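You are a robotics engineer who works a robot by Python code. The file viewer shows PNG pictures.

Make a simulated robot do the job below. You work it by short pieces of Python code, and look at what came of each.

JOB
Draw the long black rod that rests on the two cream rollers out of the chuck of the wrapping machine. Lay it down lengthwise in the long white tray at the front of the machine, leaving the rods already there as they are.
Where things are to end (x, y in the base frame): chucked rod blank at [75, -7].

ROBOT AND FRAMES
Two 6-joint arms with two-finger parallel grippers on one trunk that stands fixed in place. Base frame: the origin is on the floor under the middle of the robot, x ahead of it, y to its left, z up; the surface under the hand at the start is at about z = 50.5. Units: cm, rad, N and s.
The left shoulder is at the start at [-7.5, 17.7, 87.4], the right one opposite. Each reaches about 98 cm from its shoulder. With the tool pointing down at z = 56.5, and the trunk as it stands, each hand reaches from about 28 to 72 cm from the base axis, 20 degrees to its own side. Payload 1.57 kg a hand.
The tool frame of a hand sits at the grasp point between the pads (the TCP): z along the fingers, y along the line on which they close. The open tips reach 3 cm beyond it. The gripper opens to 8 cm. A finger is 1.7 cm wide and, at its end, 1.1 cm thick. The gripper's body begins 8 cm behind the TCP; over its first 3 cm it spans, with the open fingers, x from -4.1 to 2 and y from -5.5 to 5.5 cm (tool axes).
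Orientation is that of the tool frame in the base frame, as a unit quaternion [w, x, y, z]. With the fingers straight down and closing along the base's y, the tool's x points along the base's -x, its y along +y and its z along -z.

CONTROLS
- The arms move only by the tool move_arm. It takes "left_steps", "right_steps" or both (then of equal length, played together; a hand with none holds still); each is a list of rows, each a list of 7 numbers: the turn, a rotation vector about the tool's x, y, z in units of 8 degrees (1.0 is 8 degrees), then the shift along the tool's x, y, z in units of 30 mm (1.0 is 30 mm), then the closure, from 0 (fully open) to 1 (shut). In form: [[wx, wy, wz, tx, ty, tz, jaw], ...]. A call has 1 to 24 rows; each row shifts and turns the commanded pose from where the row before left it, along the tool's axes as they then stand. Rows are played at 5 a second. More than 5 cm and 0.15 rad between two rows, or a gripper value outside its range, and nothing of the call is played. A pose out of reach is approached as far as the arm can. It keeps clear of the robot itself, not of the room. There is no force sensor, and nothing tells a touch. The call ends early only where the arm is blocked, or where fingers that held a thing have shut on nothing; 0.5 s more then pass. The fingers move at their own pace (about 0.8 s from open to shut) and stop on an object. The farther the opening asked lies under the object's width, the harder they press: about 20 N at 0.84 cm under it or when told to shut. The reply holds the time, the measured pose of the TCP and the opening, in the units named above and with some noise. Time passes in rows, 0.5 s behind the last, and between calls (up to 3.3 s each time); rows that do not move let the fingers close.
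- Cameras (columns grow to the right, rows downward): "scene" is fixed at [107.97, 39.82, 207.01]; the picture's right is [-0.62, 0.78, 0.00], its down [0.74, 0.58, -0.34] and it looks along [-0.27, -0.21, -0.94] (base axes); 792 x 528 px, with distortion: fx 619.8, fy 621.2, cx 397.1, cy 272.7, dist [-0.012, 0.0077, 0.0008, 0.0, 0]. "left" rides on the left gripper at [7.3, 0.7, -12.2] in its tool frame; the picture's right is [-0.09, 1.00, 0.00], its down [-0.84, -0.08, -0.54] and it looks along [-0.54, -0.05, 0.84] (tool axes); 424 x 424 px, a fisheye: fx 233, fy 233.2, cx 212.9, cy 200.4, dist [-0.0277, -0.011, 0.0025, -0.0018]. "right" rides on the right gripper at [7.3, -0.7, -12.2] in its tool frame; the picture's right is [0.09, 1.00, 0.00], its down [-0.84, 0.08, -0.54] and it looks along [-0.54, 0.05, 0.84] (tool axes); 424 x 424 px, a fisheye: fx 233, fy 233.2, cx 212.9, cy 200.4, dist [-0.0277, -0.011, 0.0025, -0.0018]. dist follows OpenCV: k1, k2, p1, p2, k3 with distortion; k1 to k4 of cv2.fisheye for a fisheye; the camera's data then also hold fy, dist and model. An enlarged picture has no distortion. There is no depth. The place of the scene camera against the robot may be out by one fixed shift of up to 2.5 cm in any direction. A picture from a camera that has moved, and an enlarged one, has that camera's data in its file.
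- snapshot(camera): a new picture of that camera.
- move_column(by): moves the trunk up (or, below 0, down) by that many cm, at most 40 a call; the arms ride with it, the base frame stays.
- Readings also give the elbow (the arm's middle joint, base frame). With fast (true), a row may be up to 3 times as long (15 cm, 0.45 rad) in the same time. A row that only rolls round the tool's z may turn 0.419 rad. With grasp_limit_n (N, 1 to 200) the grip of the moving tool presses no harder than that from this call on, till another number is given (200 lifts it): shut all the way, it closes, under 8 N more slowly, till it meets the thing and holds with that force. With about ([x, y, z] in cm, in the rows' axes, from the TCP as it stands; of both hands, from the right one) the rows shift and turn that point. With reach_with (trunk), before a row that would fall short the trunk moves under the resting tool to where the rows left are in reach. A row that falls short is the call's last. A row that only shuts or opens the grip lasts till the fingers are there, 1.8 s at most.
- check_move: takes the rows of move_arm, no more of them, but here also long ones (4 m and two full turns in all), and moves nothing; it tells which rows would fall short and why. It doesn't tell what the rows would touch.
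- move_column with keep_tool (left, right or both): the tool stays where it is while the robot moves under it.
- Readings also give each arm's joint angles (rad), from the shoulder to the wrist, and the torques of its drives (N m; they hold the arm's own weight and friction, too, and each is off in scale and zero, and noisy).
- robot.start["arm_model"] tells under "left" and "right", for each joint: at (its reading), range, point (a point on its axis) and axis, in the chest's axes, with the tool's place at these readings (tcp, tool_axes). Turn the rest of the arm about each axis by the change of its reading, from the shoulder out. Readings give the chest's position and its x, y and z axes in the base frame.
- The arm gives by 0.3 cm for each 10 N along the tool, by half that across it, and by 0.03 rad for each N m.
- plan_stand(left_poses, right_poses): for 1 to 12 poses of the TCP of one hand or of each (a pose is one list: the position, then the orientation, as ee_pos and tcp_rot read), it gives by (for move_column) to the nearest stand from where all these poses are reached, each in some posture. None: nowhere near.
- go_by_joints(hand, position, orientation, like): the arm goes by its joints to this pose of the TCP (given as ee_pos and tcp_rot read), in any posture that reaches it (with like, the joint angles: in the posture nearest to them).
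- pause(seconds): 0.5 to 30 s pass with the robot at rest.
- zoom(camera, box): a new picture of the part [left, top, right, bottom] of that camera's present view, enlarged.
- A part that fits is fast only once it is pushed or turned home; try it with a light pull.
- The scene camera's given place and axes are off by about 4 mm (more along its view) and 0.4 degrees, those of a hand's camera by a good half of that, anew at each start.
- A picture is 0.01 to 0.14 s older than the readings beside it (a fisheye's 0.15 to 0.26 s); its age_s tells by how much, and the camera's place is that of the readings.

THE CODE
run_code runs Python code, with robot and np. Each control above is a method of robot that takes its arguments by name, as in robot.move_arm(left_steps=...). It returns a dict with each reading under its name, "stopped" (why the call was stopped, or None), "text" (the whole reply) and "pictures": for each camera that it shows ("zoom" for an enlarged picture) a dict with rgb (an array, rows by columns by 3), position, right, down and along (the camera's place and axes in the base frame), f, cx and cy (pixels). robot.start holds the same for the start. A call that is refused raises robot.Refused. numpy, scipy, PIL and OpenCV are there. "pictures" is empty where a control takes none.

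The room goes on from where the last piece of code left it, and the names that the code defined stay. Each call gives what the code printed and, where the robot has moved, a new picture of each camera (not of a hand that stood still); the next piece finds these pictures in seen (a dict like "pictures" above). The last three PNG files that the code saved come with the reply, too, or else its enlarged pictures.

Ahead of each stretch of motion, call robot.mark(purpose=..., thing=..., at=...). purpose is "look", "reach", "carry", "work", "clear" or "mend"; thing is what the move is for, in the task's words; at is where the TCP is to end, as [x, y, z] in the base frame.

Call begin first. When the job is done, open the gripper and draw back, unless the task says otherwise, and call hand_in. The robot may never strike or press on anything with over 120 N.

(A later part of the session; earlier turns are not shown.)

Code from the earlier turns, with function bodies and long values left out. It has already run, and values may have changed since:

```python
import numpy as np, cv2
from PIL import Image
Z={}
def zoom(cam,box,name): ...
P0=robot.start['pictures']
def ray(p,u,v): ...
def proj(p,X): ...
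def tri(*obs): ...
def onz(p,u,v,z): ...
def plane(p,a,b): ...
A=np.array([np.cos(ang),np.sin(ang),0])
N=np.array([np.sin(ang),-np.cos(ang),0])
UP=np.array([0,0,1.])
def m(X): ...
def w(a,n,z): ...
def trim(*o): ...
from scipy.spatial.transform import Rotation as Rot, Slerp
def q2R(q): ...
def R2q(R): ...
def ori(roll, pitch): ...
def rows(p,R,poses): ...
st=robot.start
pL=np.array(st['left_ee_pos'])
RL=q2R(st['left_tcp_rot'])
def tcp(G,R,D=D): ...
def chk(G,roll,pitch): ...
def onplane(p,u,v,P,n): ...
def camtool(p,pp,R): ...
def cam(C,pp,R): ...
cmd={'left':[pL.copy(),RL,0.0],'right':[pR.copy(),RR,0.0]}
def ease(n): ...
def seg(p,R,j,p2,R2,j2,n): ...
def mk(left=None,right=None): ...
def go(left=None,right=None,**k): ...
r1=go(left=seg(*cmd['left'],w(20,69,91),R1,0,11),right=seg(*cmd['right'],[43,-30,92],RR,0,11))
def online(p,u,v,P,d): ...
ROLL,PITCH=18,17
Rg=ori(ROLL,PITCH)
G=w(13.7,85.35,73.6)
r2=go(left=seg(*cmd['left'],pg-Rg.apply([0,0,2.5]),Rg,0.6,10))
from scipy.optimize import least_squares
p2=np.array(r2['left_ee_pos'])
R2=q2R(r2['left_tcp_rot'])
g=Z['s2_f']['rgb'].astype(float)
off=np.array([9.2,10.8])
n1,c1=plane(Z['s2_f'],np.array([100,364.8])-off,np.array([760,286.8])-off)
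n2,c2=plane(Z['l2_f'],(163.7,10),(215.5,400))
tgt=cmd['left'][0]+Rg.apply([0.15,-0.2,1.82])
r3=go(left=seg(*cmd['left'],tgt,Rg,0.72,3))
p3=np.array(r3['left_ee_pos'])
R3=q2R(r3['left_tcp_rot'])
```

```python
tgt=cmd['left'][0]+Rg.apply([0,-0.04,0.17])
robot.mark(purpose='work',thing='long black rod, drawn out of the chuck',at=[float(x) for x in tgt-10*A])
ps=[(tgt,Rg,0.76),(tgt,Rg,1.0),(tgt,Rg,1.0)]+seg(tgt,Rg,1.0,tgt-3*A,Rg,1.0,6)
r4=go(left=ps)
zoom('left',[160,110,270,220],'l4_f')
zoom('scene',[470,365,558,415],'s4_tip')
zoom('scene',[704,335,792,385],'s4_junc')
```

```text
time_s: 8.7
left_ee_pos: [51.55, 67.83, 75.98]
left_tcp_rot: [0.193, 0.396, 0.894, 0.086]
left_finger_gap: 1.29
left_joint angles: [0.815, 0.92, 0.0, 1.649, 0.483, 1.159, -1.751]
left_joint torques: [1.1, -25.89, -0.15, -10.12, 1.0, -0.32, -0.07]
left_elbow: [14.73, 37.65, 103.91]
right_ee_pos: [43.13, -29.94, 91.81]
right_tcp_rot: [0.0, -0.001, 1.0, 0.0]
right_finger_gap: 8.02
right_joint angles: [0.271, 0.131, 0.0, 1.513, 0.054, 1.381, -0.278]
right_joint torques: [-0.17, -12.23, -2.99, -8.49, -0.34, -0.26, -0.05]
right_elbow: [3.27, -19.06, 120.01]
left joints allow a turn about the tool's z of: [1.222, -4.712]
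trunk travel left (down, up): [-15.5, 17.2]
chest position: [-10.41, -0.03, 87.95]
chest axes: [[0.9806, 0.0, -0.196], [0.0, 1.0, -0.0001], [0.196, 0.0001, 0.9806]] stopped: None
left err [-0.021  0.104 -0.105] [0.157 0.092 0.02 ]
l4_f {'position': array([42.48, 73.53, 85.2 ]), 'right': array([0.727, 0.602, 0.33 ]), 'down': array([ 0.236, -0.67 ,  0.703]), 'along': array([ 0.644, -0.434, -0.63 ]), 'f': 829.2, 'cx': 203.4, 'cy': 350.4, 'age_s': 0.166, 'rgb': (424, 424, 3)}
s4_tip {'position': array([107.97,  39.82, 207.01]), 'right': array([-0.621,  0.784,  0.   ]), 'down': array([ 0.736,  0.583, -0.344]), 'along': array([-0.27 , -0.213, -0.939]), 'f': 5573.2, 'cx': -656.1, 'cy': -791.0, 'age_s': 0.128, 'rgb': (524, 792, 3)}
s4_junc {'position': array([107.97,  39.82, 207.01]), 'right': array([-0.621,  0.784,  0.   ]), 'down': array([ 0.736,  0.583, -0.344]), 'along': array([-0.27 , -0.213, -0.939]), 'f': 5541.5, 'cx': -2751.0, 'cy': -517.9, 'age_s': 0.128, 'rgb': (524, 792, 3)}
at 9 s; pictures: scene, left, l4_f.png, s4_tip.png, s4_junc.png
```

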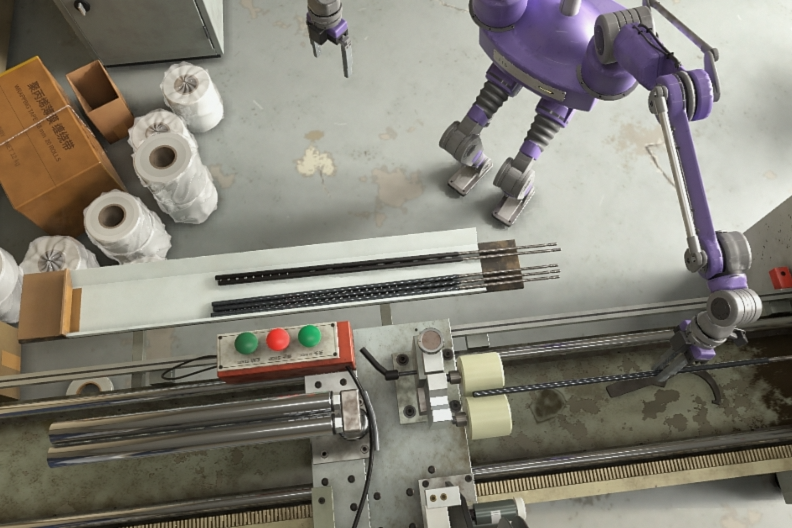

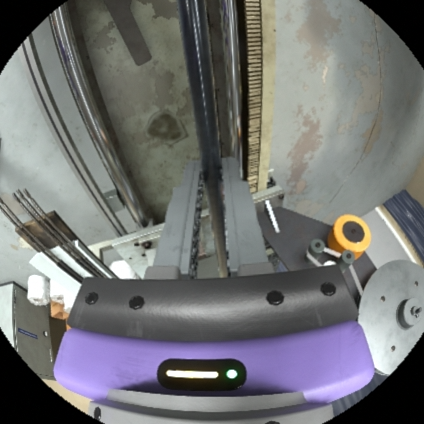

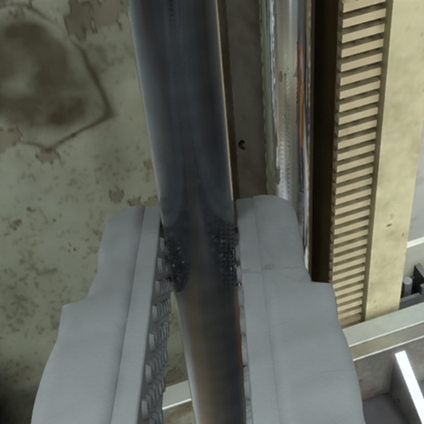

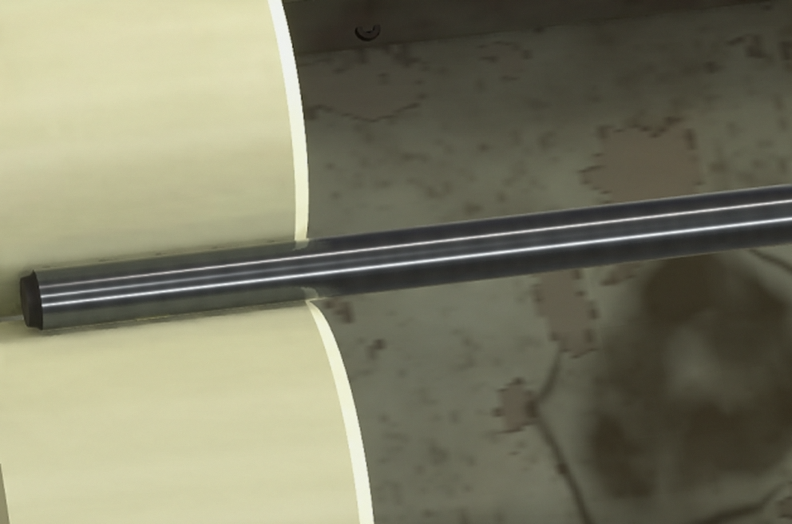

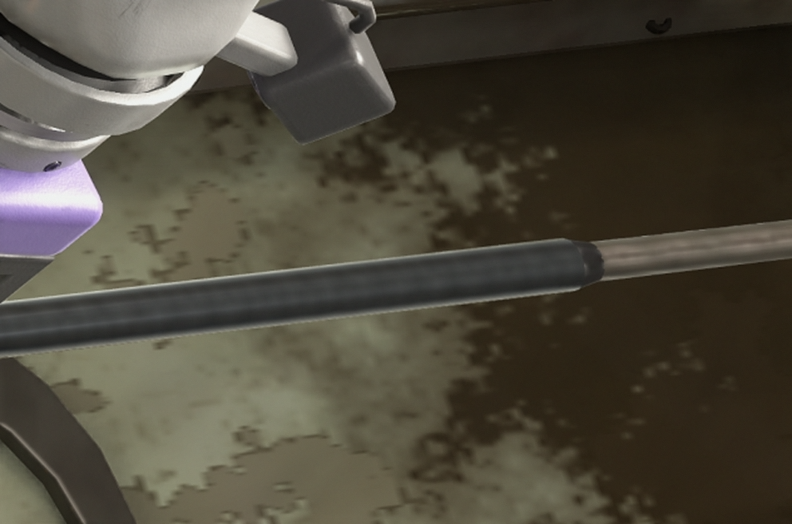

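```python
tgt=cmd['left'][0]-7.3*A-0.08*N
robot.mark(purpose='work',thing='long black rod, drawn out of the chuck',at=[float(x) for x in tgt])
r5=go(left=seg(*cmd['left'],tgt,Rg,1.0,8))
zoom('left',[160,110,270,220],'l5_f')
zoom('scene',[420,365,508,415],'s5_tip')
zoom('scene',[704,335,792,385],'s5_junc')
```

```text
time_s: 11.3
left_ee_pos: [56.9, 62.35, 76.0]
left_tcp_rot: [0.193, 0.396, 0.894, 0.085]
left_finger_gap: 1.29
left_joint angles: [0.707, 0.922, 0.0, 1.616, 0.436, 1.112, -1.644]
left_joint torques: [2.54, -29.26, 0.11, -11.96, 0.6, -0.73, 0.05]
left_elbow: [17.07, 35.45, 104.1]
right_ee_pos: [43.11, -30.04, 91.98]
right_tcp_rot: [0.0, -0.001, 1.0, 0.0]
right_finger_gap: 8.02
right_joint angles: [0.271, 0.131, 0.0, 1.513, 0.054, 1.381, -0.278]
right_joint torques: [-0.02, -12.49, -2.57, -8.86, -0.4, -0.21, -0.17]
right_elbow: [3.27, -19.06, 120.01]
left joints allow a turn about the tool's z of: [1.222, -4.538]
trunk travel left (down, up): [-15.5, 17.2]
chest position: [-10.37, -0.01, 87.95]
chest axes: [[0.9805, -0.0001, -0.1965], [0.0, 1.0, -0.0004], [0.1965, 0.0004, 0.9805]] stopped: None
left err [-0.379  0.106 -0.085] [ 0.261  0.051 -0.002]
l5_f {'position': array([47.69, 68.31, 85.03]), 'right': array([0.727, 0.602, 0.33 ]), 'down': array([ 0.236, -0.671,  0.703]), 'along': array([ 0.644, -0.433, -0.63 ]), 'f': 829.2, 'cx': 203.4, 'cy': 350.4, 'age_s': 0.178, 'rgb': (424, 424, 3)}
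s5_tip {'position': array([107.97,  39.82, 207.01]), 'right': array([-0.621,  0.784,  0.   ]), 'down': array([ 0.736,  0.583, -0.344]), 'along': array([-0.27 , -0.213, -0.939]), 'f': 5573.2, 'cx': -205.7, 'cy': -791.0, 'age_s': 0.14, 'rgb': (524, 792, 3)}
s5_junc {'position': array([107.97,  39.82, 207.01]), 'right': array([-0.621,  0.784,  0.   ]), 'down': array([ 0.736,  0.583, -0.344]), 'along': array([-0.27 , -0.213, -0.939]), 'f': 5541.5, 'cx': -2751.0, 'cy': -517.9, 'age_s': 0.14, 'rgb': (524, 792, 3)}
at 11 s; pictures: scene, left, l5_f.png, s5_tip.png, s5_junc.png
```

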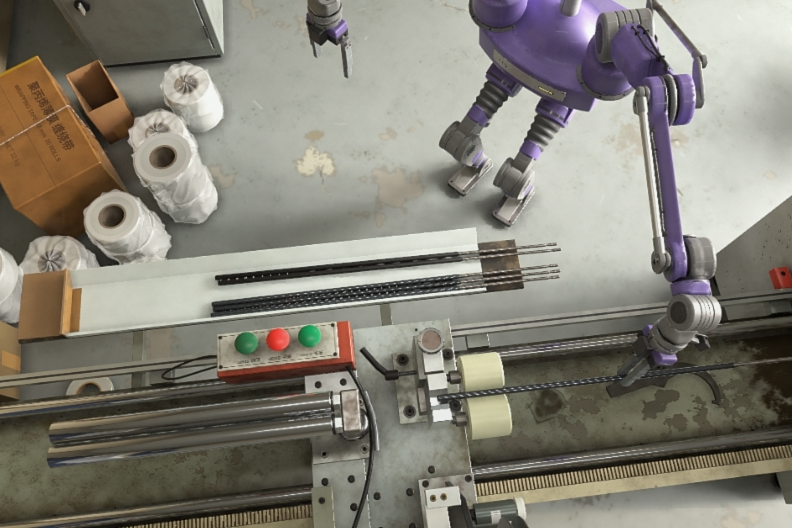

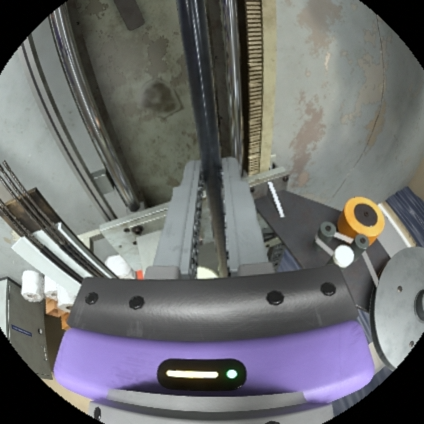

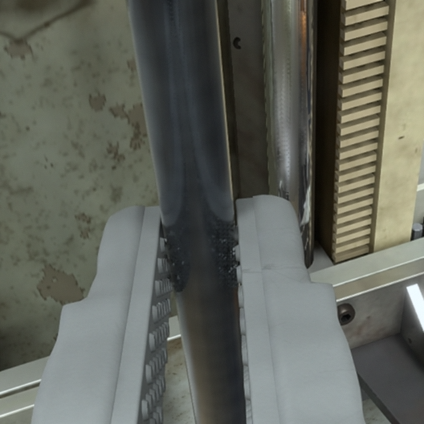

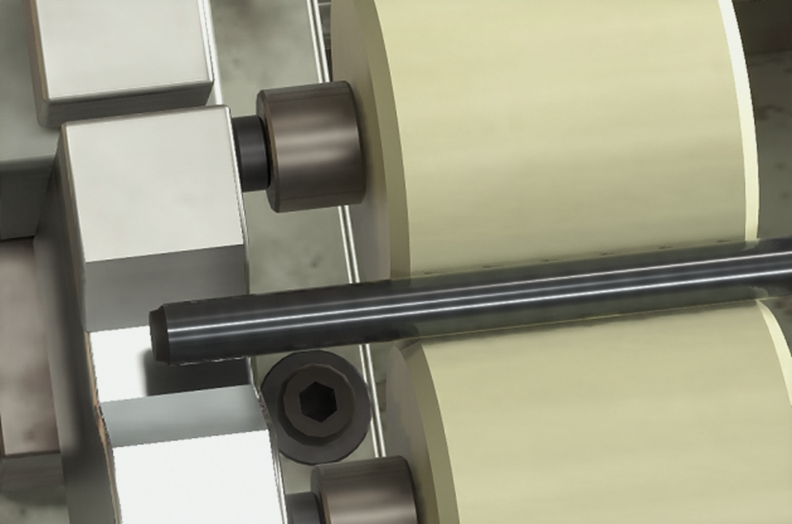

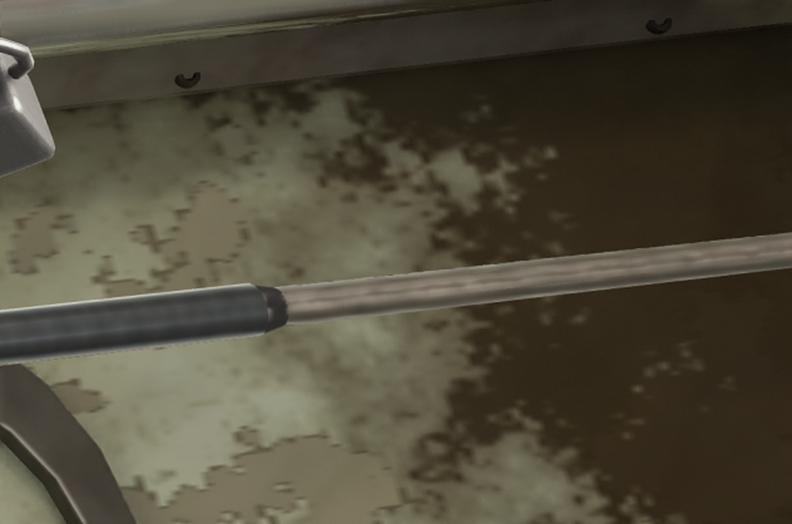

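```python
print('tip',m(onz(Z['s5_tip'],155,335,74.0)),'was',m(onz(Z['s_tip'],140,288,74.0)))
D=2.33
G5=cmd['left'][0]+Rg.apply([0,0,D]);print(m(G5))
robot.mark(purpose='carry',thing='long black rod, to the white tray',at=[float(x) for x in tcp(w(-50.3,48.2,51),ori(0,PITCH),D)])
def bez(P,s):
    P=[np.array(p,float) for p in P]
    while len(P)>1: P=[P[i]*(1-s)+P[i+1]*s for i in range(len(P)-1)]
    return P[0]
ps=[(tcp(G5+w(*bez([(0,0,0),(-0.7,0,5),(-2.5,-1.5,6.5)],s)),Rg,D),Rg,1.0) for s in ease(6)]
r6=go(left=ps)
zoom('left',[160,110,270,220],'l6_f')
zoom('scene',[390,340,540,440],'s6_tip')
zoom('right',[360,240,424,304],'r6_tip')
```

```text
tip [-37.218  85.354  74.   ] was [-26.801  85.432  74.   ]
[ 3.698 84.899 73.966]
time_s: 13.6
left_ee_pos: [57.56, 59.72, 82.32]
left_tcp_rot: [0.194, 0.398, 0.893, 0.083]
left_finger_gap: 1.29
left_joint angles: [0.681, 0.824, 0.0, 1.494, 0.429, 1.103, -1.623]
left_joint torques: [2.97, -27.35, 0.35, -12.37, 0.58, -0.79, 0.07]
left_elbow: [16.23, 33.6, 106.54]
right_ee_pos: [43.11, -30.04, 91.97]
right_tcp_rot: [0.0, -0.001, 1.0, 0.0]
right_finger_gap: 8.02
right_joint angles: [0.271, 0.131, 0.0, 1.513, 0.054, 1.381, -0.278]
right_joint torques: [0.02, -12.04, -2.41, -8.75, -0.36, -0.22, -0.03]
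right_elbow: [3.27, -19.06, 120.01]
left joints allow a turn about the tool's z of: [1.396, -4.538]
trunk travel left (down, up): [-15.5, 17.2]
chest position: [-10.36, 0.0, 87.95]
chest axes: [[0.9805, -0.0001, -0.1966], [0.0, 1.0, -0.0005], [0.1966, 0.0005, 0.9805]] stopped: None
left err [-0.208  0.217 -0.265] [ 0.39  -0.097 -0.307]
l6_f {'position': array([48.7 , 65.54, 91.62]), 'right': array([0.731, 0.599, 0.328]), 'down': array([ 0.233, -0.67 ,  0.705]), 'along': array([ 0.641, -0.439, -0.629]), 'f': 829.2, 'cx': 203.4, 'cy': 350.4, 'age_s': 0.186, 'rgb': (424, 424, 3)}
s6_tip {'position': array([107.97,  39.82, 207.01]), 'right': array([-0.621,  0.784,  0.   ]), 'down': array([ 0.736,  0.583, -0.344]), 'along': array([-0.27 , -0.213, -0.939]), 'f': 3251.2, 'cx': 39.5, 'cy': -352.3, 'age_s': 0.115, 'rgb': (524, 792, 3)}
r6_tip {'position': array([ 35.94, -30.7 , 104.28]), 'right': array([-0.092,  0.996, -0.   ]), 'down': array([0.837, 0.078, 0.541]), 'along': array([ 0.539,  0.05 , -0.841]), 'f': 510.7, 'cx': -385.6, 'cy': -38.5, 'age_s': 0.203, 'rgb': (424, 424, 3)}
at 14 s; pictures: scene, left, l6_f.png, s6_tip.png, r6_tip.png
```

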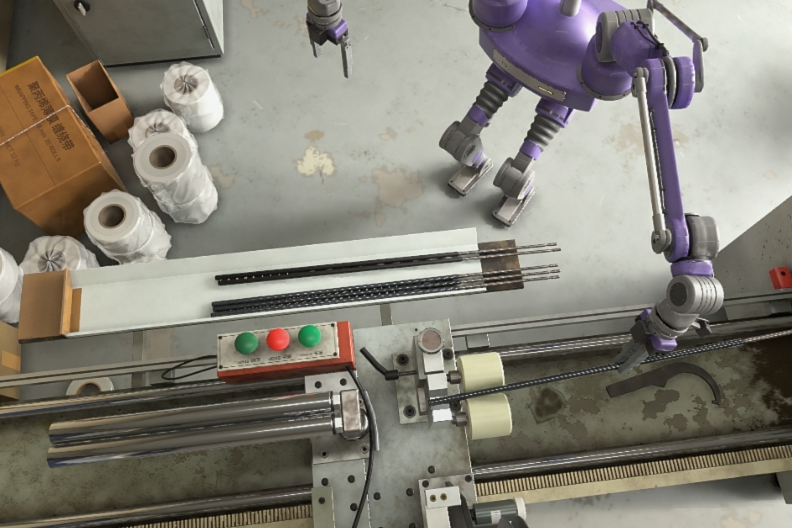

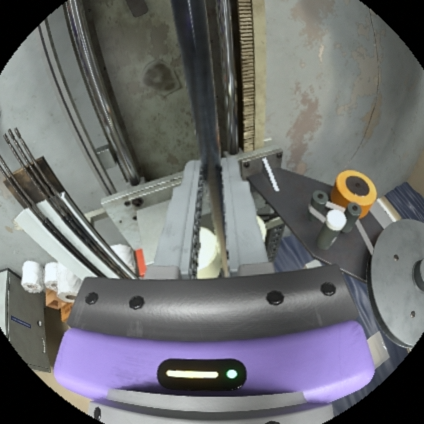

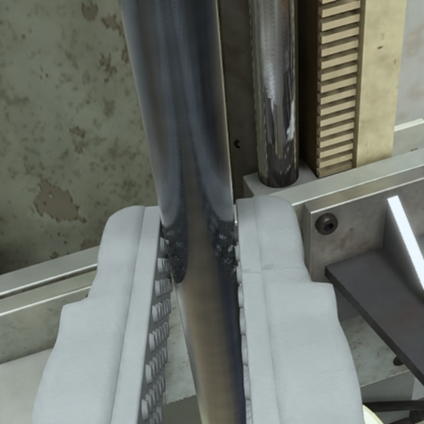

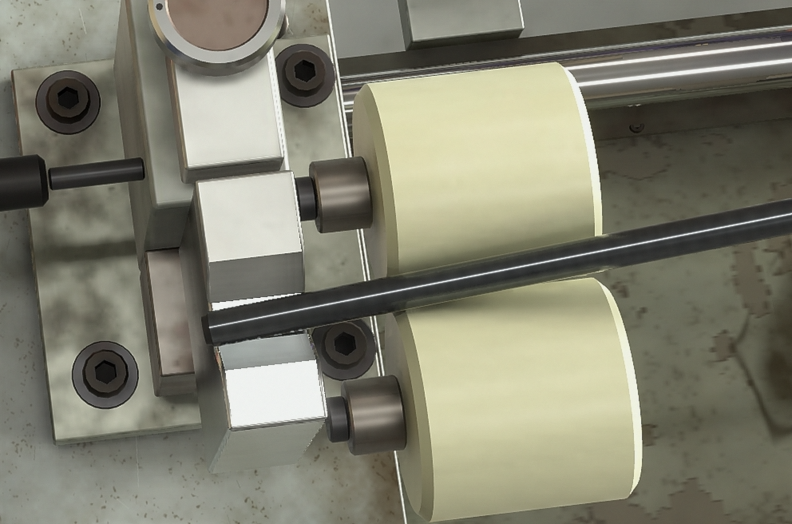

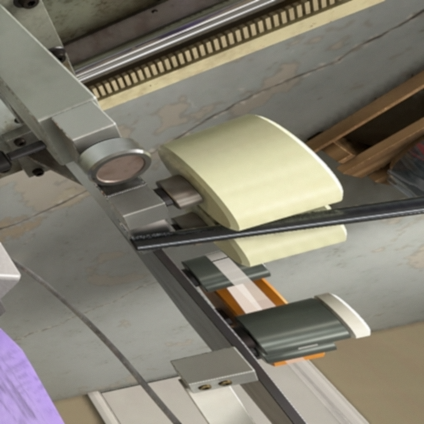

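```python
r=robot.snapshot(camera='scene');print(r.keys());print(r['text'])
print('tip',trim((Z['s6_tip'],206,329),(Z['r6_tip'],134,243)))
p6=np.array(r6['left_ee_pos']);R6=q2R(r6['left_tcp_rot']);print('grip',m(p6+R6.apply([0,0,D])))
zoom('scene',[590,320,678,390],'s6_f')
```

```text
dict_keys(['stopped', 'text', 'taken', 'pictures'])
taken
tip (array([-38.946,  85.96 ,  72.91 ]), [0.1, 0.1])
grip [ 0.984 83.597 80.197]
s6_f {'position': array([107.97,  39.82, 207.01]), 'right': array([-0.621,  0.784,  0.   ]), 'down': array([ 0.736,  0.583, -0.344]), 'along': array([-0.27 , -0.213, -0.939]), 'f': 4636.8, 'cx': -1379.6, 'cy': -352.8, 'age_s': 0.115, 'rgb': (524, 792, 3)}
at 14 s; pictures: s6_f.png
```

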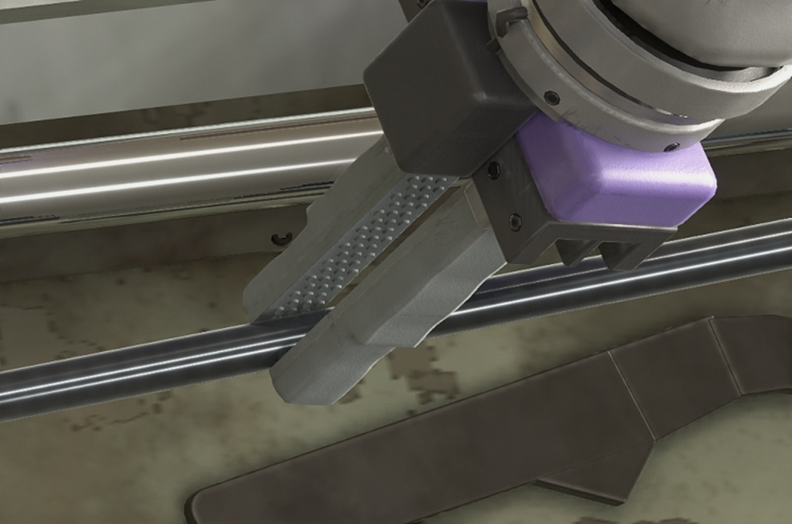

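```python
AM=robot.start['arm_model']
def wrist(r,h='left'):
    M=AM[h];q=np.array(r[h+'_joint angles']);dq=q-np.array(M['at'])
    pts=[np.array(p,float) for p in M['point']];ax=[np.array(a,float) for a in M['axis']]
    Rc=Rot.from_rotvec(ax[0]*dq[0]);tc=pts[0]-Rc.apply(pts[0]);out=[]
    for i in (4,5,6):
        a=Rc.apply(ax[i]);p=Rc.apply(pts[i])+tc;out.append((a,p))
        Ri=Rot.from_rotvec(a*dq[i]);tc=Ri.apply(tc-p)+p;Rc=Ri*Rc
    t=Rc.apply(M['tcp'])+tc;C=np.array(r['chest axes']).T
    Rt=C@Rc.as_matrix()@np.array(M['tool_axes']).T
    P=np.array(r[h+'_ee_pos'])
    return [(C@a,P+C@(p-t)) for a,p in out],Rt
for nm,r in [('0',st),('1',r1),('2',r2),('3',r3),('4',r4),('5',r5),('6',r6)]:
    J,Rt=wrist(r);Gp=np.array(r['left_ee_pos'])+Rt[:,2]*D
    print(nm,r['left_joint torques'],'per N down',[round(float(np.cross((Gp-p)/100,UP)@a),3) for a,p in J],'axis.y',[round(float(a@Rt[:,1]),2) for a,p in J],'per N +A',[round(float(-np.cross((Gp-p)/100,A)@a),3) for a,p in J],'per N +N',[round(float(-np.cross((Gp-p)/100,N)@a),3) for a,p in J])
```

```text
0 [0.21, -10.55, 0.01, -9.97, -0.16, 0.12, 0.0] per N down [-0.0, -0.0, 0.0] axis.y [-0.57, 0.82, 0.0] per N +A [0.237, -0.041, -0.0] per N +N [0.041, 0.24, -0.0]
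1 [1.98, -17.9, 0.0, -9.42, -0.05, -0.35, -0.01] per N down [0.011, -0.079, 0.0] axis.y [-0.72, 0.6, 0.0] per N +A [0.217, 0.034, -0.0] per N +N [-0.029, 0.228, -0.0]
2 [2.8, -25.9, 0.51, -10.47, 0.23, -0.2, 0.09] per N down [0.078, -0.057, 0.0] axis.y [-0.9, -0.23, 0.0] per N +A [0.209, 0.054, 0.0] per N +N [-0.029, 0.23, -0.0]
3 [3.08, -26.17, 0.02, -9.43, 0.23, -0.11, -0.04] per N down [0.077, -0.058, 0.0] axis.y [-0.9, -0.22, 0.0] per N +A [0.209, 0.051, 0.0] per N +N [-0.027, 0.231, -0.0]
4 [1.1, -25.89, -0.15, -10.12, 1.0, -0.32, -0.07] per N down [0.073, -0.061, 0.0] axis.y [-0.9, -0.18, 0.0] per N +A [0.21, 0.042, -0.0] per N +N [-0.019, 0.232, -0.0]
5 [2.54, -29.26, 0.11, -11.96, 0.6, -0.73, 0.05] per N down [0.065, -0.069, 0.0] axis.y [-0.89, -0.07, 0.0] per N +A [0.208, 0.017, 0.0] per N +N [0.004, 0.233, -0.0]
6 [2.97, -27.35, 0.35, -12.37, 0.58, -0.79, 0.07] per N down [0.064, -0.07, 0.0] axis.y [-0.89, -0.05, 0.0] per N +A [0.207, 0.011, 0.0] per N +N [0.009, 0.233, -0.0]
at 14 s; pictures: none, as the robot has not moved
```

```python
def chkR(G,R,D=1.5):
    t=robot.check_move(right_steps=rows(cmd['right'][0],cmd['right'][1],[(tcp(w(*G),R,D),R,0)]))['text'];return t.replace('right hand would fall short: row 1 ','')[:170]
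for n_,yaw in ((84.3,3),(81,12),(79,19),(77,25)):
    for roll in (60,75,88):
        R=Rot.from_rotvec([0,0,np.radians(0)])*ori(roll,4)
        print(n_,roll,chkR((-13,n_,77.7),R))
for roll in (40,55,70):
    for pitch in (0,20,35):
        print('tray',roll,pitch,chkR((-65,48.2,55.5),ori(roll,pitch)))
```

```text
84.3 60 (row 1: the arm is stretched; short by 9.8 cm and 0.14 rad; no clear posture reaches the last pose from here; with reach_with the robot looks for a place from which the r
84.3 75 (row 1: the arm is stretched; short by 5.5 cm and 0.087 rad; no clear posture reaches the last pose from here; with reach_with the robot looks for a place from which the 
84.3 88 (row 1: joint 2 at its end (1 is at the shoulder); short by 4.3 cm and 0.087 rad; no clear posture reaches the last pose from here; with reach_with the robot looks for a 
81 60 (row 1: the arm is stretched; short by 4.8 cm and 0.07 rad; no clear posture reaches the last pose from here; with reach_with the robot looks for a place from which the r
81 75 (row 1: joint 2 at its end (1 is at the shoulder); short by 1.1 cm and 0.017 rad; no clear posture reaches the last pose from here; with reach_with the robot looks for a 
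81 88 (row 1: joint 4 at its end (1 is at the shoulder); short by 1.1 cm and 0.035 rad; the last pose is in reach with the trunk moved by -5.0 cm; with reach_with the robot loo
79 60 (row 1: the arm is stretched; short by 1.7 cm and 0.017 rad; no clear posture reaches the last pose from here; with reach_with the robot looks for a place from which the 
79 75 every row is in reach
79 88 every row is in reach
77 60 every row is in reach
77 75 every row is in reach
77 88 every row is in reach
tray 40 0 (row 1: joint 2 at its end (1 is at the shoulder); short by 3.8 cm and 0.07 rad; the last pose is in reach with the trunk moved by -15.0 cm; with reach_with the robot loo
tray 40 20 every row is in reach
tray 40 35 every row is in reach
tray 55 0 (row 1: joint 2 at its end (1 is at the shoulder); short by 1.9 cm and 0.035 rad; the last pose is in reach with the trunk moved by -5.0 cm; with reach_with the robot loo
tray 55 20 every row is in reach
tray 55 35 every row is in reach
tray 70 0 (row 1: joint 2 at its end (1 is at the shoulder); short by 2.8 cm and 0.07 rad; the last pose is in reach with the trunk moved by -5.0 cm; with reach_with the robot look
tray 70 20 every row is in reach
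tray 70 35 every row is in reach
at 14 s; pictures: scene
```

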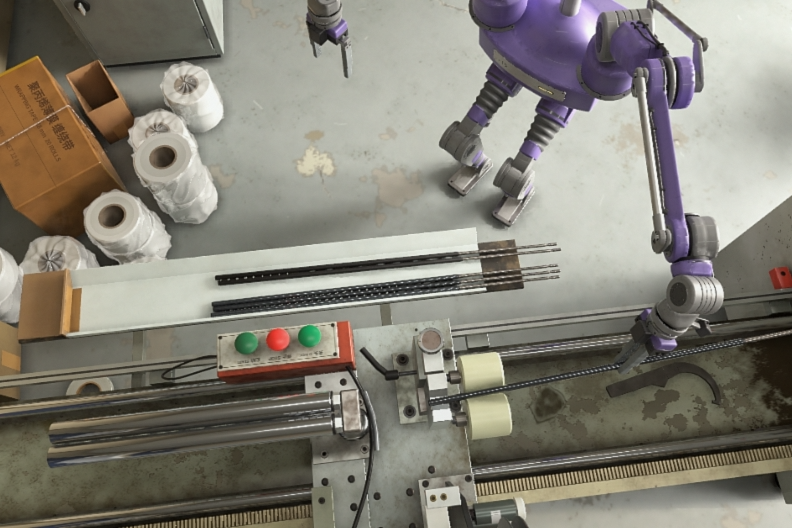

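```python
DL=2.5
G6=p6+R6.apply([0,0,DL]);tip6=w(-39.28,85.57,72.9)
ut=R6.inv().apply(G6-tip6);print(ut,np.linalg.norm(ut));SL=np.linalg.norm(ut);ut[1]=0;ut/=np.linalg.norm(ut);print('rel pitch',np.degrees(np.arctan2(-ut[2],ut[0])))
u6=R6.apply(ut);print(m(u6))
def rest(u):
    um=m(u);aa=np.linspace(-31.3,-23.3,17)
    def f(x):
        nn=x[0]+(aa+31.3)*um[1]/um[0];zz=x[1]+(aa+31.3)*um[2]/um[0]
        return [np.hypot(nn-80.45,zz-71.52).min()-5.2,np.hypot(nn-89.55,zz-71.52).min()-5.2]
    x=least_squares(f,[85,74.5]).x;return w(-31.3,*x)
s0=(m(G6)[0]+31.3)/m(u6)[0];print('now',m(G6-u6*s0),'rest',m(rest(u6)),s0)
def swing(s):
    Q=Rot.from_rotvec([0,0,np.radians(17.5*s)]);u=Q.apply(u6)
    Gs=rest(u)+u*(s0+4.2*s);G0=rest(u6)+u6*s0
    R=Q*Rg
    return cmd6+Rg.apply([0,0,DL])+(Gs-G0)-R.apply([0,0,DL]),R,u,G6+Gs-G0
cmd6=cmd['left'][0].copy()
for s in (0,.25,.5,.75,1): p,R,u,Gs=swing(s);print(s,m(Gs),'tip',m(Gs-u*SL))
p7,R7,u7,G7=swing(1)
SR=25.0;DR=1.5
GR=G7-u7*(SL-SR);print('GR',m(GR))
def rodframe(u):
    y=np.cross(-UP,u);y/=np.linalg.norm(y);return Rot.from_matrix(np.c_[u,y,np.cross(u,y)])
def orod(u,roll,pitch): return rodframe(u)*Rot.from_rotvec([-np.radians(roll),0,0])*Rot.from_rotvec([0,-np.radians(pitch),0])
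def handpts(p,R,gap):
    P=[]
    def box(x0,x1,y0,y1,z0,z1):
        P.append(np.stack(np.meshgrid(np.linspace(x0,x1,5),np.linspace(y0,y1,7),np.linspace(z0,z1,7)),-1).reshape(-1,3))
    box(-.9,.9,-gap/2-1.8,gap/2+1.8,-8,3);box(-4.1,2,-5.5,5.5,-11,-8);box(-4.5,4.5,-4.5,4.5,-26,-11);box(4,9.5,-3,3,-15.5,-10.5)
    return p+R.apply(np.vstack(P))
from scipy.spatial.distance import cdist
for roll,pitch in ((74,18),(74,14),(78,18),(70,18)):
    RRg=orod(u7,roll,pitch)
    print(roll,pitch,m(RRg.apply([0,0,1])),chkR(m(GR),RRg,DR)[:60],'|',chkR(m(GR)+[0,1,0],RRg,DR)[:60],'clear',cdist(handpts(p7,R7,1.3),handpts(tcp(GR,RRg,DR),RRg,3.5)).min())
    uT=w(np.cos(np.radians(10)),0,np.sin(np.radians(10)));GT=w(-90.5,48.2,51)+uT*SR
    print('   tray',chkR(m(GT),orod(uT,roll-18,pitch),DR)[:90],'|',chkR(m(GT)+[-1.5,0,-1],orod(uT,roll-18,pitch),DR)[:90])
```

```text
[ 36.235   0.143 -18.943] 40.88806873271209
rel pitch 27.599040588157834
[ 0.984 -0.05   0.174]
now [-31.3    85.297  74.352] rest [-31.3    85.     74.037] 32.773450082437996
0 [ 0.933 83.646 80.043] tip [-39.281  85.706  72.943]
0.25 [ 1.739 81.08  80.26 ] tip [-38.201  86.202  73.161]
0.5 [ 2.332 78.506 80.681] tip [-37.101  86.66   73.582]
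0.75 [ 2.697 75.85  81.122] tip [-35.998  86.988  74.023]
1 [ 2.821 73.093 81.525] tip [-34.913  87.151  74.426]
GR [-11.841  78.555  78.766]
74 18 [ 0.077  0.947 -0.312] every row is in reach | every row is in reach clear 4.933068978642731
   tray every row is in reach | (row 1: joint 2 at its end (1 is at the shoulder); short by 0.6 cm and 0.017 rad; the last
74 14 [ 0.146  0.941 -0.305] every row is in reach | every row is in reach clear 5.76984598594291
   tray every row is in reach | (row 1: joint 2 at its end (1 is at the shoulder); short by 1.8 cm and 0.035 rad; the last
78 18 [ 0.072  0.966 -0.248] every row is in reach | every row is in reach clear 5.560821636536678
   tray every row is in reach | (row 1: joint 2 at its end (1 is at the shoulder); short by 0.6 cm and 0.017 rad; the last
70 18 [ 0.08   0.924 -0.374] every row is in reach | (row 1: the arm is stretched; short by 0.7 cm and 0.017 rad; clear 4.32320424144763
   tray every row is in reach | (row 1: joint 2 at its end (1 is at the shoulder); short by 0.8 cm and 0.017 rad; the last
at 14 s; pictures: scene
```

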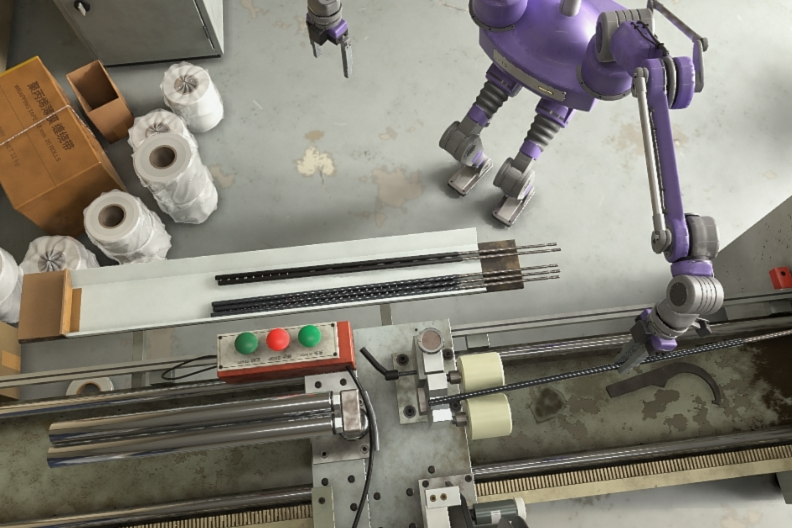

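```python
RROLL,RPITCH=76,19
RRg=orod(u7,RROLL,RPITCH);pre=tcp(GR-0.25*UP,RRg,DR+4.0)
n_=24
pr0,Rr0=cmd['right'][0],cmd['right'][1]
sl=Slerp([0,1],Rot.concatenate([Rr0,RRg]))
def arcparam(f,n):
    ss=np.linspace(0,1,200);P=np.array([f(s) for s in ss]);L=np.r_[0,np.cumsum(np.linalg.norm(np.diff(P,axis=0),axis=1))]
    return np.interp(ease(n),L/L[-1],ss)
f=lambda s:bez([pr0,pre-RRg.apply([0,0,22]),pre],s)
rp=[(f(s),sl(min(1,e*1.08)),0.5*e) for s,e in zip(arcparam(f,n_),ease(n_))]
es=list(ease(18))+[1.0]*6
lp=[(swing(s)[0]-0.3*s*UP,swing(s)[1],1.0) for s in es]
print('min clear',min(cdist(handpts(a[0],a[1],1.3),handpts(b[0],b[1],8*(1-b[2]))).min() for a,b in zip(lp,rp)))
robot.mark(purpose='mend',thing='long black rod, taken with the right hand too as it pivoted in the left',at=[float(x) for x in tcp(GR,RRg,DR)])
r7=go(left=lp,right=rp)
zoom('right',[150,100,280,230],'r7_f')
zoom('scene',[520,270,680,390],'s7_f')
zoom('left',[160,110,270,220],'l7_f')
```

```text
min clear 5.01383879943633
time_s: 18.9
left_ee_pos: [48.65, 53.28, 83.76]
left_tcp_rot: [0.179, 0.257, 0.943, 0.115]
left_finger_gap: 1.29
left_joint angles: [0.649, 0.396, 0.0, 1.772, 0.29, 1.014, -1.25]
left_joint torques: [2.22, -20.96, 0.02, -11.8, 0.32, -1.06, 0.08]
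left_elbow: [9.17, 25.75, 116.34]
right_ee_pos: [60.87, 43.15, 80.15]
right_tcp_rot: [0.188, 0.318, 0.733, 0.571]
right_finger_gap: 3.9
right_joint angles: [-0.702, 1.023, 0.0, 1.84, 0.648, 0.183, 0.859]
right_joint torques: [-4.89, -22.21, -2.45, -9.68, -0.2, -0.86, -0.05]
right_elbow: [17.88, 1.07, 100.68]
left joints allow a turn about the tool's z of: [1.745, -4.189]
right joints allow a turn about the tool's z of: [2.094, -3.84]
trunk travel left (down, up): [-15.5, 17.2]
chest position: [-10.37, -0.01, 87.95]
chest axes: [[0.9805, -0.0001, -0.1965], [0.0, 1.0, -0.0004], [0.1965, 0.0003, 0.9805]] stopped: None
left err [-0.111  0.098 -0.008] [ 0.013 -0.019 -0.183]
r7_f {'position': array([47.59, 39.38, 83.64]), 'right': array([0.182, 0.207, 0.961]), 'down': array([ 0.282, -0.948,  0.151]), 'along': array([ 0.942,  0.244, -0.231]), 'f': 685.5, 'cx': 204.5, 'cy': 330.7, 'age_s': 0.19, 'rgb': (424, 424, 3)}
s7_f {'position': array([107.97,  39.82, 207.01]), 'right': array([-0.621,  0.784,  0.   ]), 'down': array([ 0.736,  0.583, -0.344]), 'along': array([-0.27 , -0.213, -0.939]), 'f': 2706.7, 'cx': -491.7, 'cy': 12.0, 'age_s': 0.135, 'rgb': (524, 792, 3)}
l7_f {'position': array([38.36, 56.08, 93.07]), 'right': array([0.516, 0.79 , 0.332]), 'down': array([ 0.425, -0.573,  0.701]), 'along': array([ 0.744, -0.221, -0.631]), 'f': 829.2, 'cx': 203.4, 'cy': 350.4, 'age_s': 0.173, 'rgb': (424, 424, 3)}
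at 19 s; pictures: scene, right, left, r7_f.png, s7_f.png, l7_f.png
```

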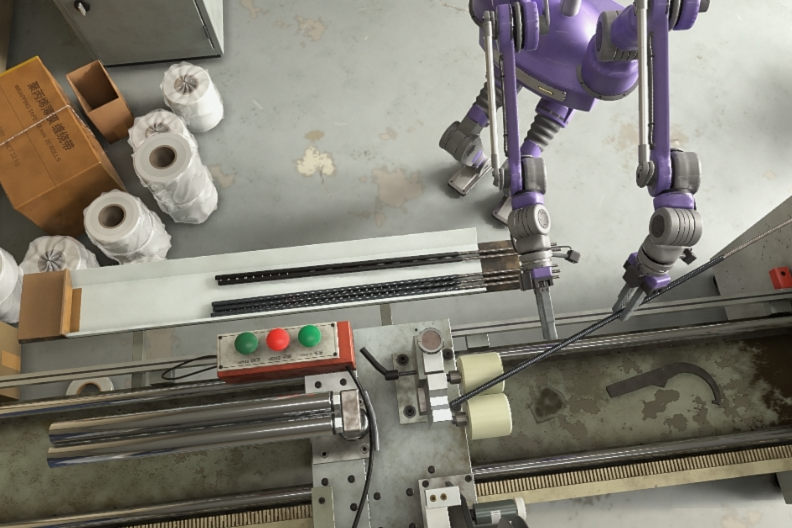

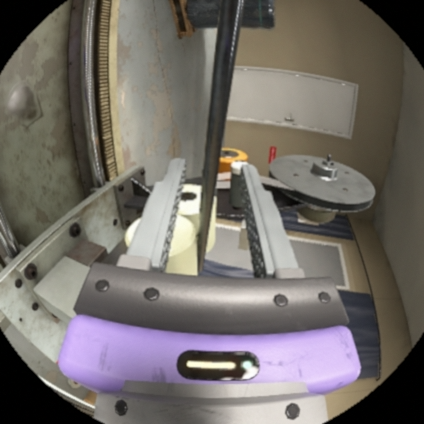

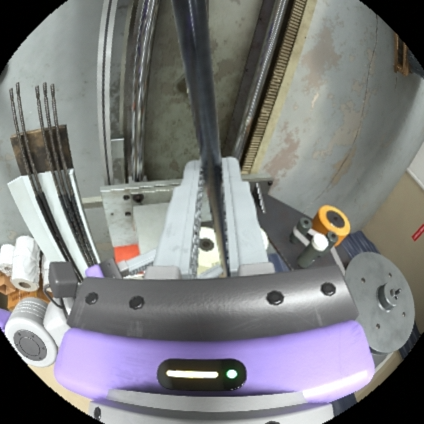

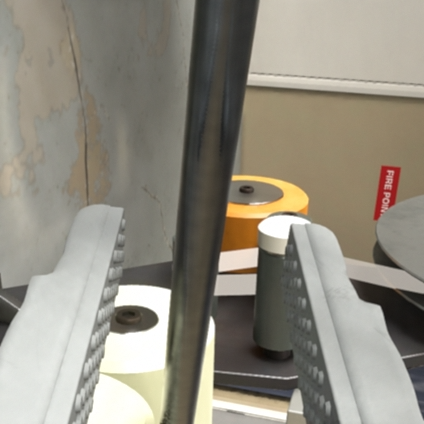

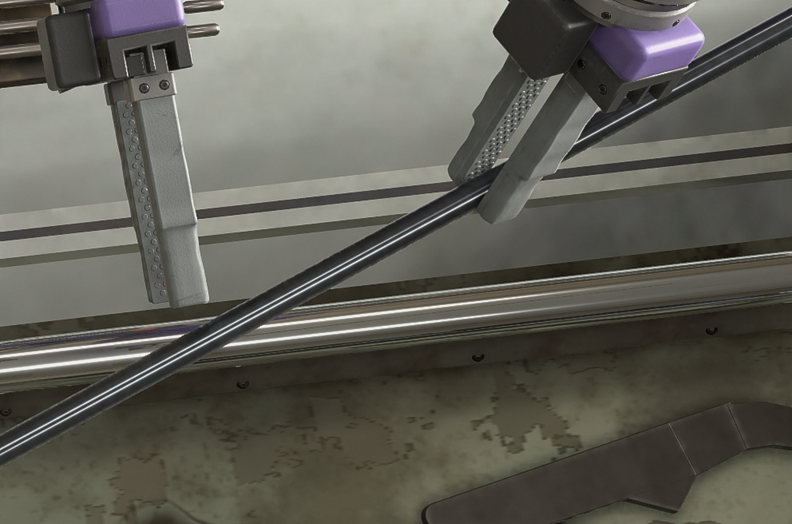

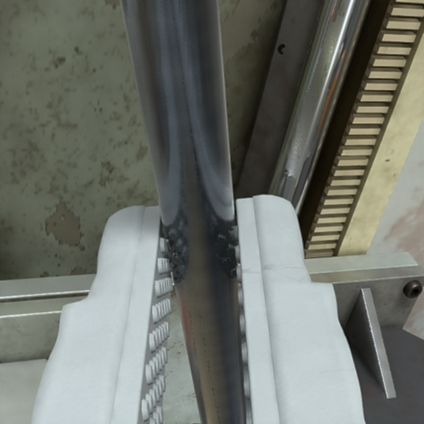

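```python
pr7=np.array(r7['right_ee_pos']);Rr7=q2R(r7['right_tcp_rot'])
print('right err',m(pr7-cmd['right'][0]),np.degrees(m((Rr7*cmd['right'][1].inv()).as_rotvec())))
for q in [(124,207),(292,224)]:
    X=onplane(Z['r7_f'],*q,pr7+Rr7.apply([0,0,3]),Rr7.apply([0,0,1]));print('pad',Rr7.inv().apply(X-pr7))
pp=[proj(Z['s7_f'],pr7+Rr7.apply(x)) for x in ([-.85,-2,3],[-.85,2,3],[.85,2,3])];print(pp)
off=np.array([168,306])-pp[1];print(off)
n1,c1=plane(Z['s7_f'],np.array([10,443])-off,np.array([440,214])-off)
n2,c2=plane(Z['r7_f'],(226.5,8),(181,400))
pts=[]
for x in (-8,0,8):
    ex=Rr7.apply([1,0,0]);X=np.linalg.solve(np.array([n1,n2,ex]),[c1,c2,ex@pr7+x]);print(m(X),Rr7.inv().apply(X-pr7));pts.append(X)
```

```text
right err [-0.246  0.287  0.084] [-0.278  0.065  0.   ]
pad [ 0.951 -1.834  3.   ]
pad [0.888 2.178 3.   ]
[array([151.615, 299.221]), array([167.984, 303.148]), array([203.432, 297.259])]
[0.016 2.852]
[-19.914  81.558  77.331] [-8.     0.104  8.007]
[-12.104  78.718  78.783] [-0.     0.115  5.328]
[-4.294 75.877 80.236] [8.    0.125 2.65 ]
at 19 s; pictures: none, as the robot has not moved
```

```python
tgt=cmd['right'][0]+RRg.apply([0,0.03,3.9])
robot.mark(purpose='mend',thing='long black rod, taken with the right hand too as it pivoted in the left',at=[float(x) for x in tgt])
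JR=0.9
r8=go(right=seg(*cmd['right'],tgt,RRg,0.66,5)+[(tgt,RRg,JR)])
pr8=np.array(r8['right_ee_pos']);Rr8=q2R(r8['right_tcp_rot'])
print('right err',m(pr8-cmd['right'][0]),np.degrees(m((Rr8*cmd['right'][1].inv()).as_rotvec())))
zoom('right',[150,100,280,230],'r8_f')
zoom('scene',[520,270,680,390],'s8_f')
zoom('left',[160,110,270,220],'l8_f')
```

```text
time_s: 21.5
left_ee_pos: [48.64, 53.29, 83.77]
left_tcp_rot: [0.178, 0.256, 0.943, 0.116]
left_finger_gap: 1.29
left_joint angles: [0.649, 0.394, 0.0, 1.772, 0.288, 1.014, -1.248]
left_joint torques: [1.67, -20.99, 0.23, -11.66, 0.15, -0.9, 0.1]
left_elbow: [9.07, 25.41, 116.4]
right_ee_pos: [63.31, 46.04, 79.02]
right_tcp_rot: [0.187, 0.317, 0.735, 0.569]
right_finger_gap: 1.32
right_joint angles: [-0.707, 1.215, 0.0, 1.663, 0.611, 0.185, 0.894]
right_joint torques: [-5.39, -23.71, -2.79, -9.28, -0.32, -0.91, -0.1]
right_elbow: [18.94, 3.17, 94.48]
right joints allow a turn about the tool's z of: [2.094, -4.014]
trunk travel left (down, up): [-15.5, 17.2]
chest position: [-10.37, -0.01, 87.95]
chest axes: [[0.9805, -0.0001, -0.1964], [0.0, 1.0, -0.0003], [0.1964, 0.0003, 0.9805]] stopped: None
left err [-0.097  0.098  0.002] [-0.023  0.11  -0.041]
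right err [-0.142  0.312  0.024] [ 0.018 -0.041  0.18 ]
r8_f {'position': array([50.12, 42.15, 82.7 ]), 'right': array([0.187, 0.211, 0.96 ]), 'down': array([ 0.285, -0.946,  0.152]), 'along': array([ 0.94 ,  0.245, -0.237]), 'f': 685.5, 'cx': 204.5, 'cy': 330.7, 'age_s': 0.175, 'rgb': (424, 424, 3)}
s8_f {'position': array([107.97,  39.82, 207.01]), 'right': array([-0.621,  0.784,  0.   ]), 'down': array([ 0.736,  0.583, -0.344]), 'along': array([-0.27 , -0.213, -0.939]), 'f': 2706.7, 'cx': -491.7, 'cy': 12.0, 'age_s': 0.12, 'rgb': (524, 792, 3)}
l8_f {'position': array([38.34, 56.07, 93.08]), 'right': array([0.515, 0.79 , 0.333]), 'down': array([ 0.425, -0.572,  0.701]), 'along': array([ 0.745, -0.219, -0.631]), 'f': 829.2, 'cx': 203.4, 'cy': 350.4, 'age_s': 0.192, 'rgb': (424, 424, 3)}
at 21 s; pictures: scene, right, r8_f.png, s8_f.png, l8_f.png
```

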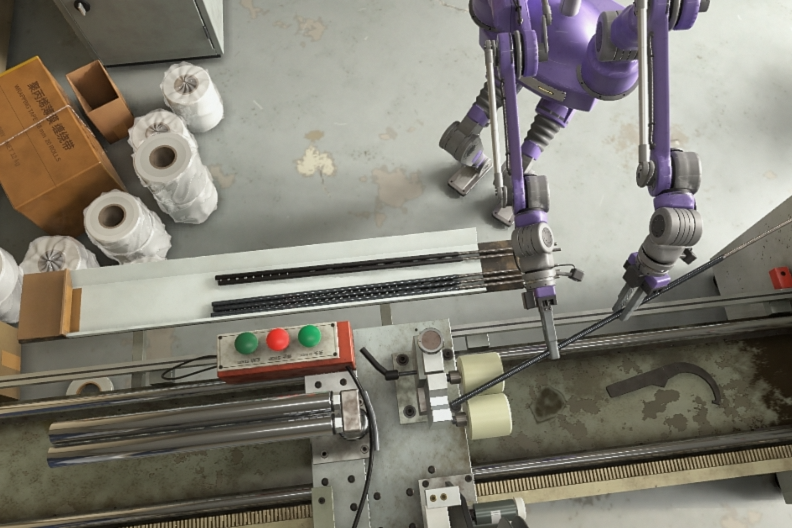

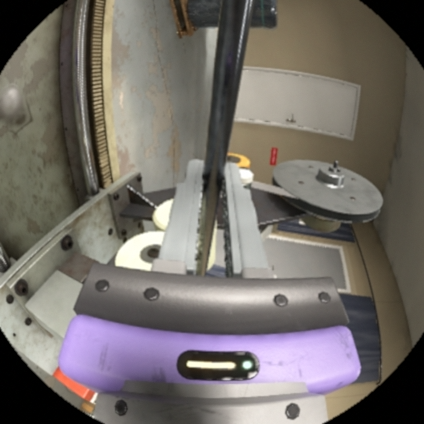

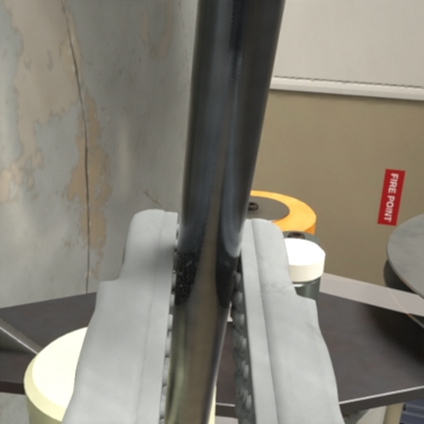

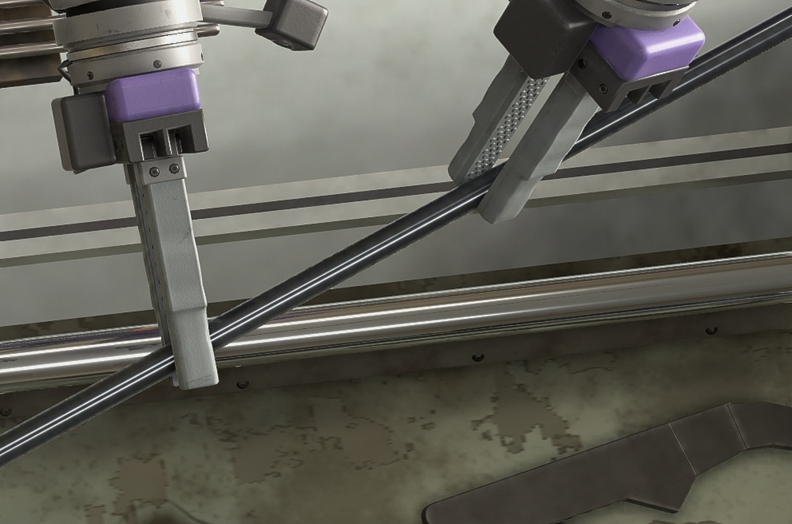

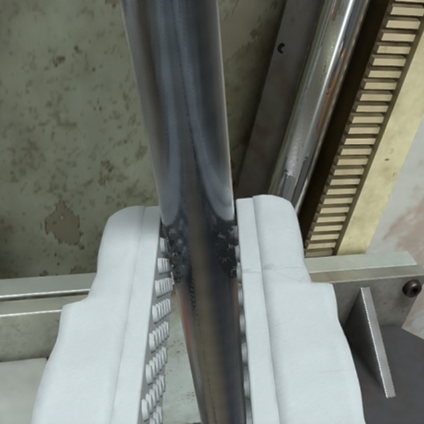

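```python
GR0=pts[1].copy()
yl=cmd['left'][1].apply([0,1,0]);F=rodframe(u7);yy=F.inv().apply(yl);roll0=np.degrees(np.arctan2(-yy[2],yy[1]))
um=m(u7);yaw0=np.degrees(np.arctan2(-um[1],um[0]));tilt0=np.degrees(np.arcsin(um[2]));print(roll0,yaw0,tilt0)
def udir(yaw,tilt):
    y,t=np.radians([yaw,tilt]);return w(np.cos(t)*np.cos(y),-np.cos(t)*np.sin(y),np.sin(t))
F0=orod(u7,roll0,0)
rel={h:(F0.inv().apply(cmd[h][0]-GR0),F0.inv()*cmd[h][1]) for h in cmd}
def hands(x):
    F=orod(udir(x[3],x[4]),x[5],0);Gx=w(*x[:3])
    return {h:(Gx+F.apply(rel[h][0]),F*rel[h][1],cmd[h][2]) for h in rel}
def both(xs):
    H=[hands(x) for x in xs];return dict(left=[h['left'] for h in H],right=[h['right'] for h in H])
x0=np.r_[m(GR0),yaw0,tilt0,roll0]
x1=x0+[0,-2.0,5.0,0,0,0]
xs=[bez([x0,x0+[0,0,3.5,0,0,0],x1],s) for s in ease(6)]
xe=np.array([-65.6,48.2,55.4,0,tilt0,0])
robot.mark(purpose='carry',thing='long black rod, to the white tray',at=[float(v) for v in hands(xe)['left'][0]])
r9=go(**both(xs))
def rerr(r): print('right err',m(np.array(r['right_ee_pos'])-cmd['right'][0]),np.degrees(m((q2R(r['right_tcp_rot'])*cmd['right'][1].inv()).as_rotvec())))
rerr(r9)
zoom('scene',[520,260,680,380],'s9_f')
zoom('left',[160,110,270,220],'l9_f')
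```

```text
18.22670241535342 20.432876664022718 9.998806056853667
time_s: 23.0
left_ee_pos: [47.16, 51.76, 88.61]
left_tcp_rot: [0.179, 0.257, 0.943, 0.116]
left_finger_gap: 1.29
left_joint angles: [0.653, 0.293, 0.0, 1.662, 0.291, 1.016, -1.253]
left_joint torques: [1.91, -18.9, 0.49, -11.88, 0.19, -0.96, 0.05]
left_elbow: [6.56, 23.72, 118.17]
right_ee_pos: [61.8, 44.51, 84.14]
right_tcp_rot: [0.187, 0.318, 0.735, 0.569]
right_finger_gap: 1.32
right_joint angles: [-0.712, 1.033, 0.0, 1.695, 0.581, 0.18, 0.922]
right_joint torques: [-4.48, -23.59, -2.15, -9.61, -0.31, -1.05, 0.0]
right_elbow: [17.6, 1.83, 100.51]
left joints allow a turn about the tool's z of: [1.745, -4.189]
right joints allow a turn about the tool's z of: [2.094, -4.014]
trunk travel left (down, up): [-15.5, 17.2]
chest position: [-10.38, -0.02, 87.95]
chest axes: [[0.9805, 0.0, -0.1964], [0.0, 1.0, -0.0002], [0.1964, 0.0002, 0.9805]] stopped: None
left err [-0.136 -0.03  -0.158] [-0.084  0.037 -0.162]
right err [-0.16   0.162  0.144] [0.049 0.02  0.095]
s9_f {'position': array([107.97,  39.82, 207.01]), 'right': array([-0.621,  0.784,  0.   ]), 'down': array([ 0.736,  0.583, -0.344]), 'along': array([-0.27 , -0.213, -0.939]), 'f': 2706.7, 'cx': -491.7, 'cy': 55.7, 'age_s': 0.121, 'rgb': (524, 792, 3)}
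l9_f {'position': array([36.84, 54.53, 97.88]), 'right': array([0.514, 0.79 , 0.334]), 'down': array([ 0.424, -0.573,  0.701]), 'along': array([ 0.745, -0.219, -0.63 ]), 'f': 829.2, 'cx': 203.4, 'cy': 350.4, 'age_s': 0.193, 'rgb': (424, 424, 3)}
at 23 s; pictures: scene, right, left, s9_f.png, l9_f.png
```

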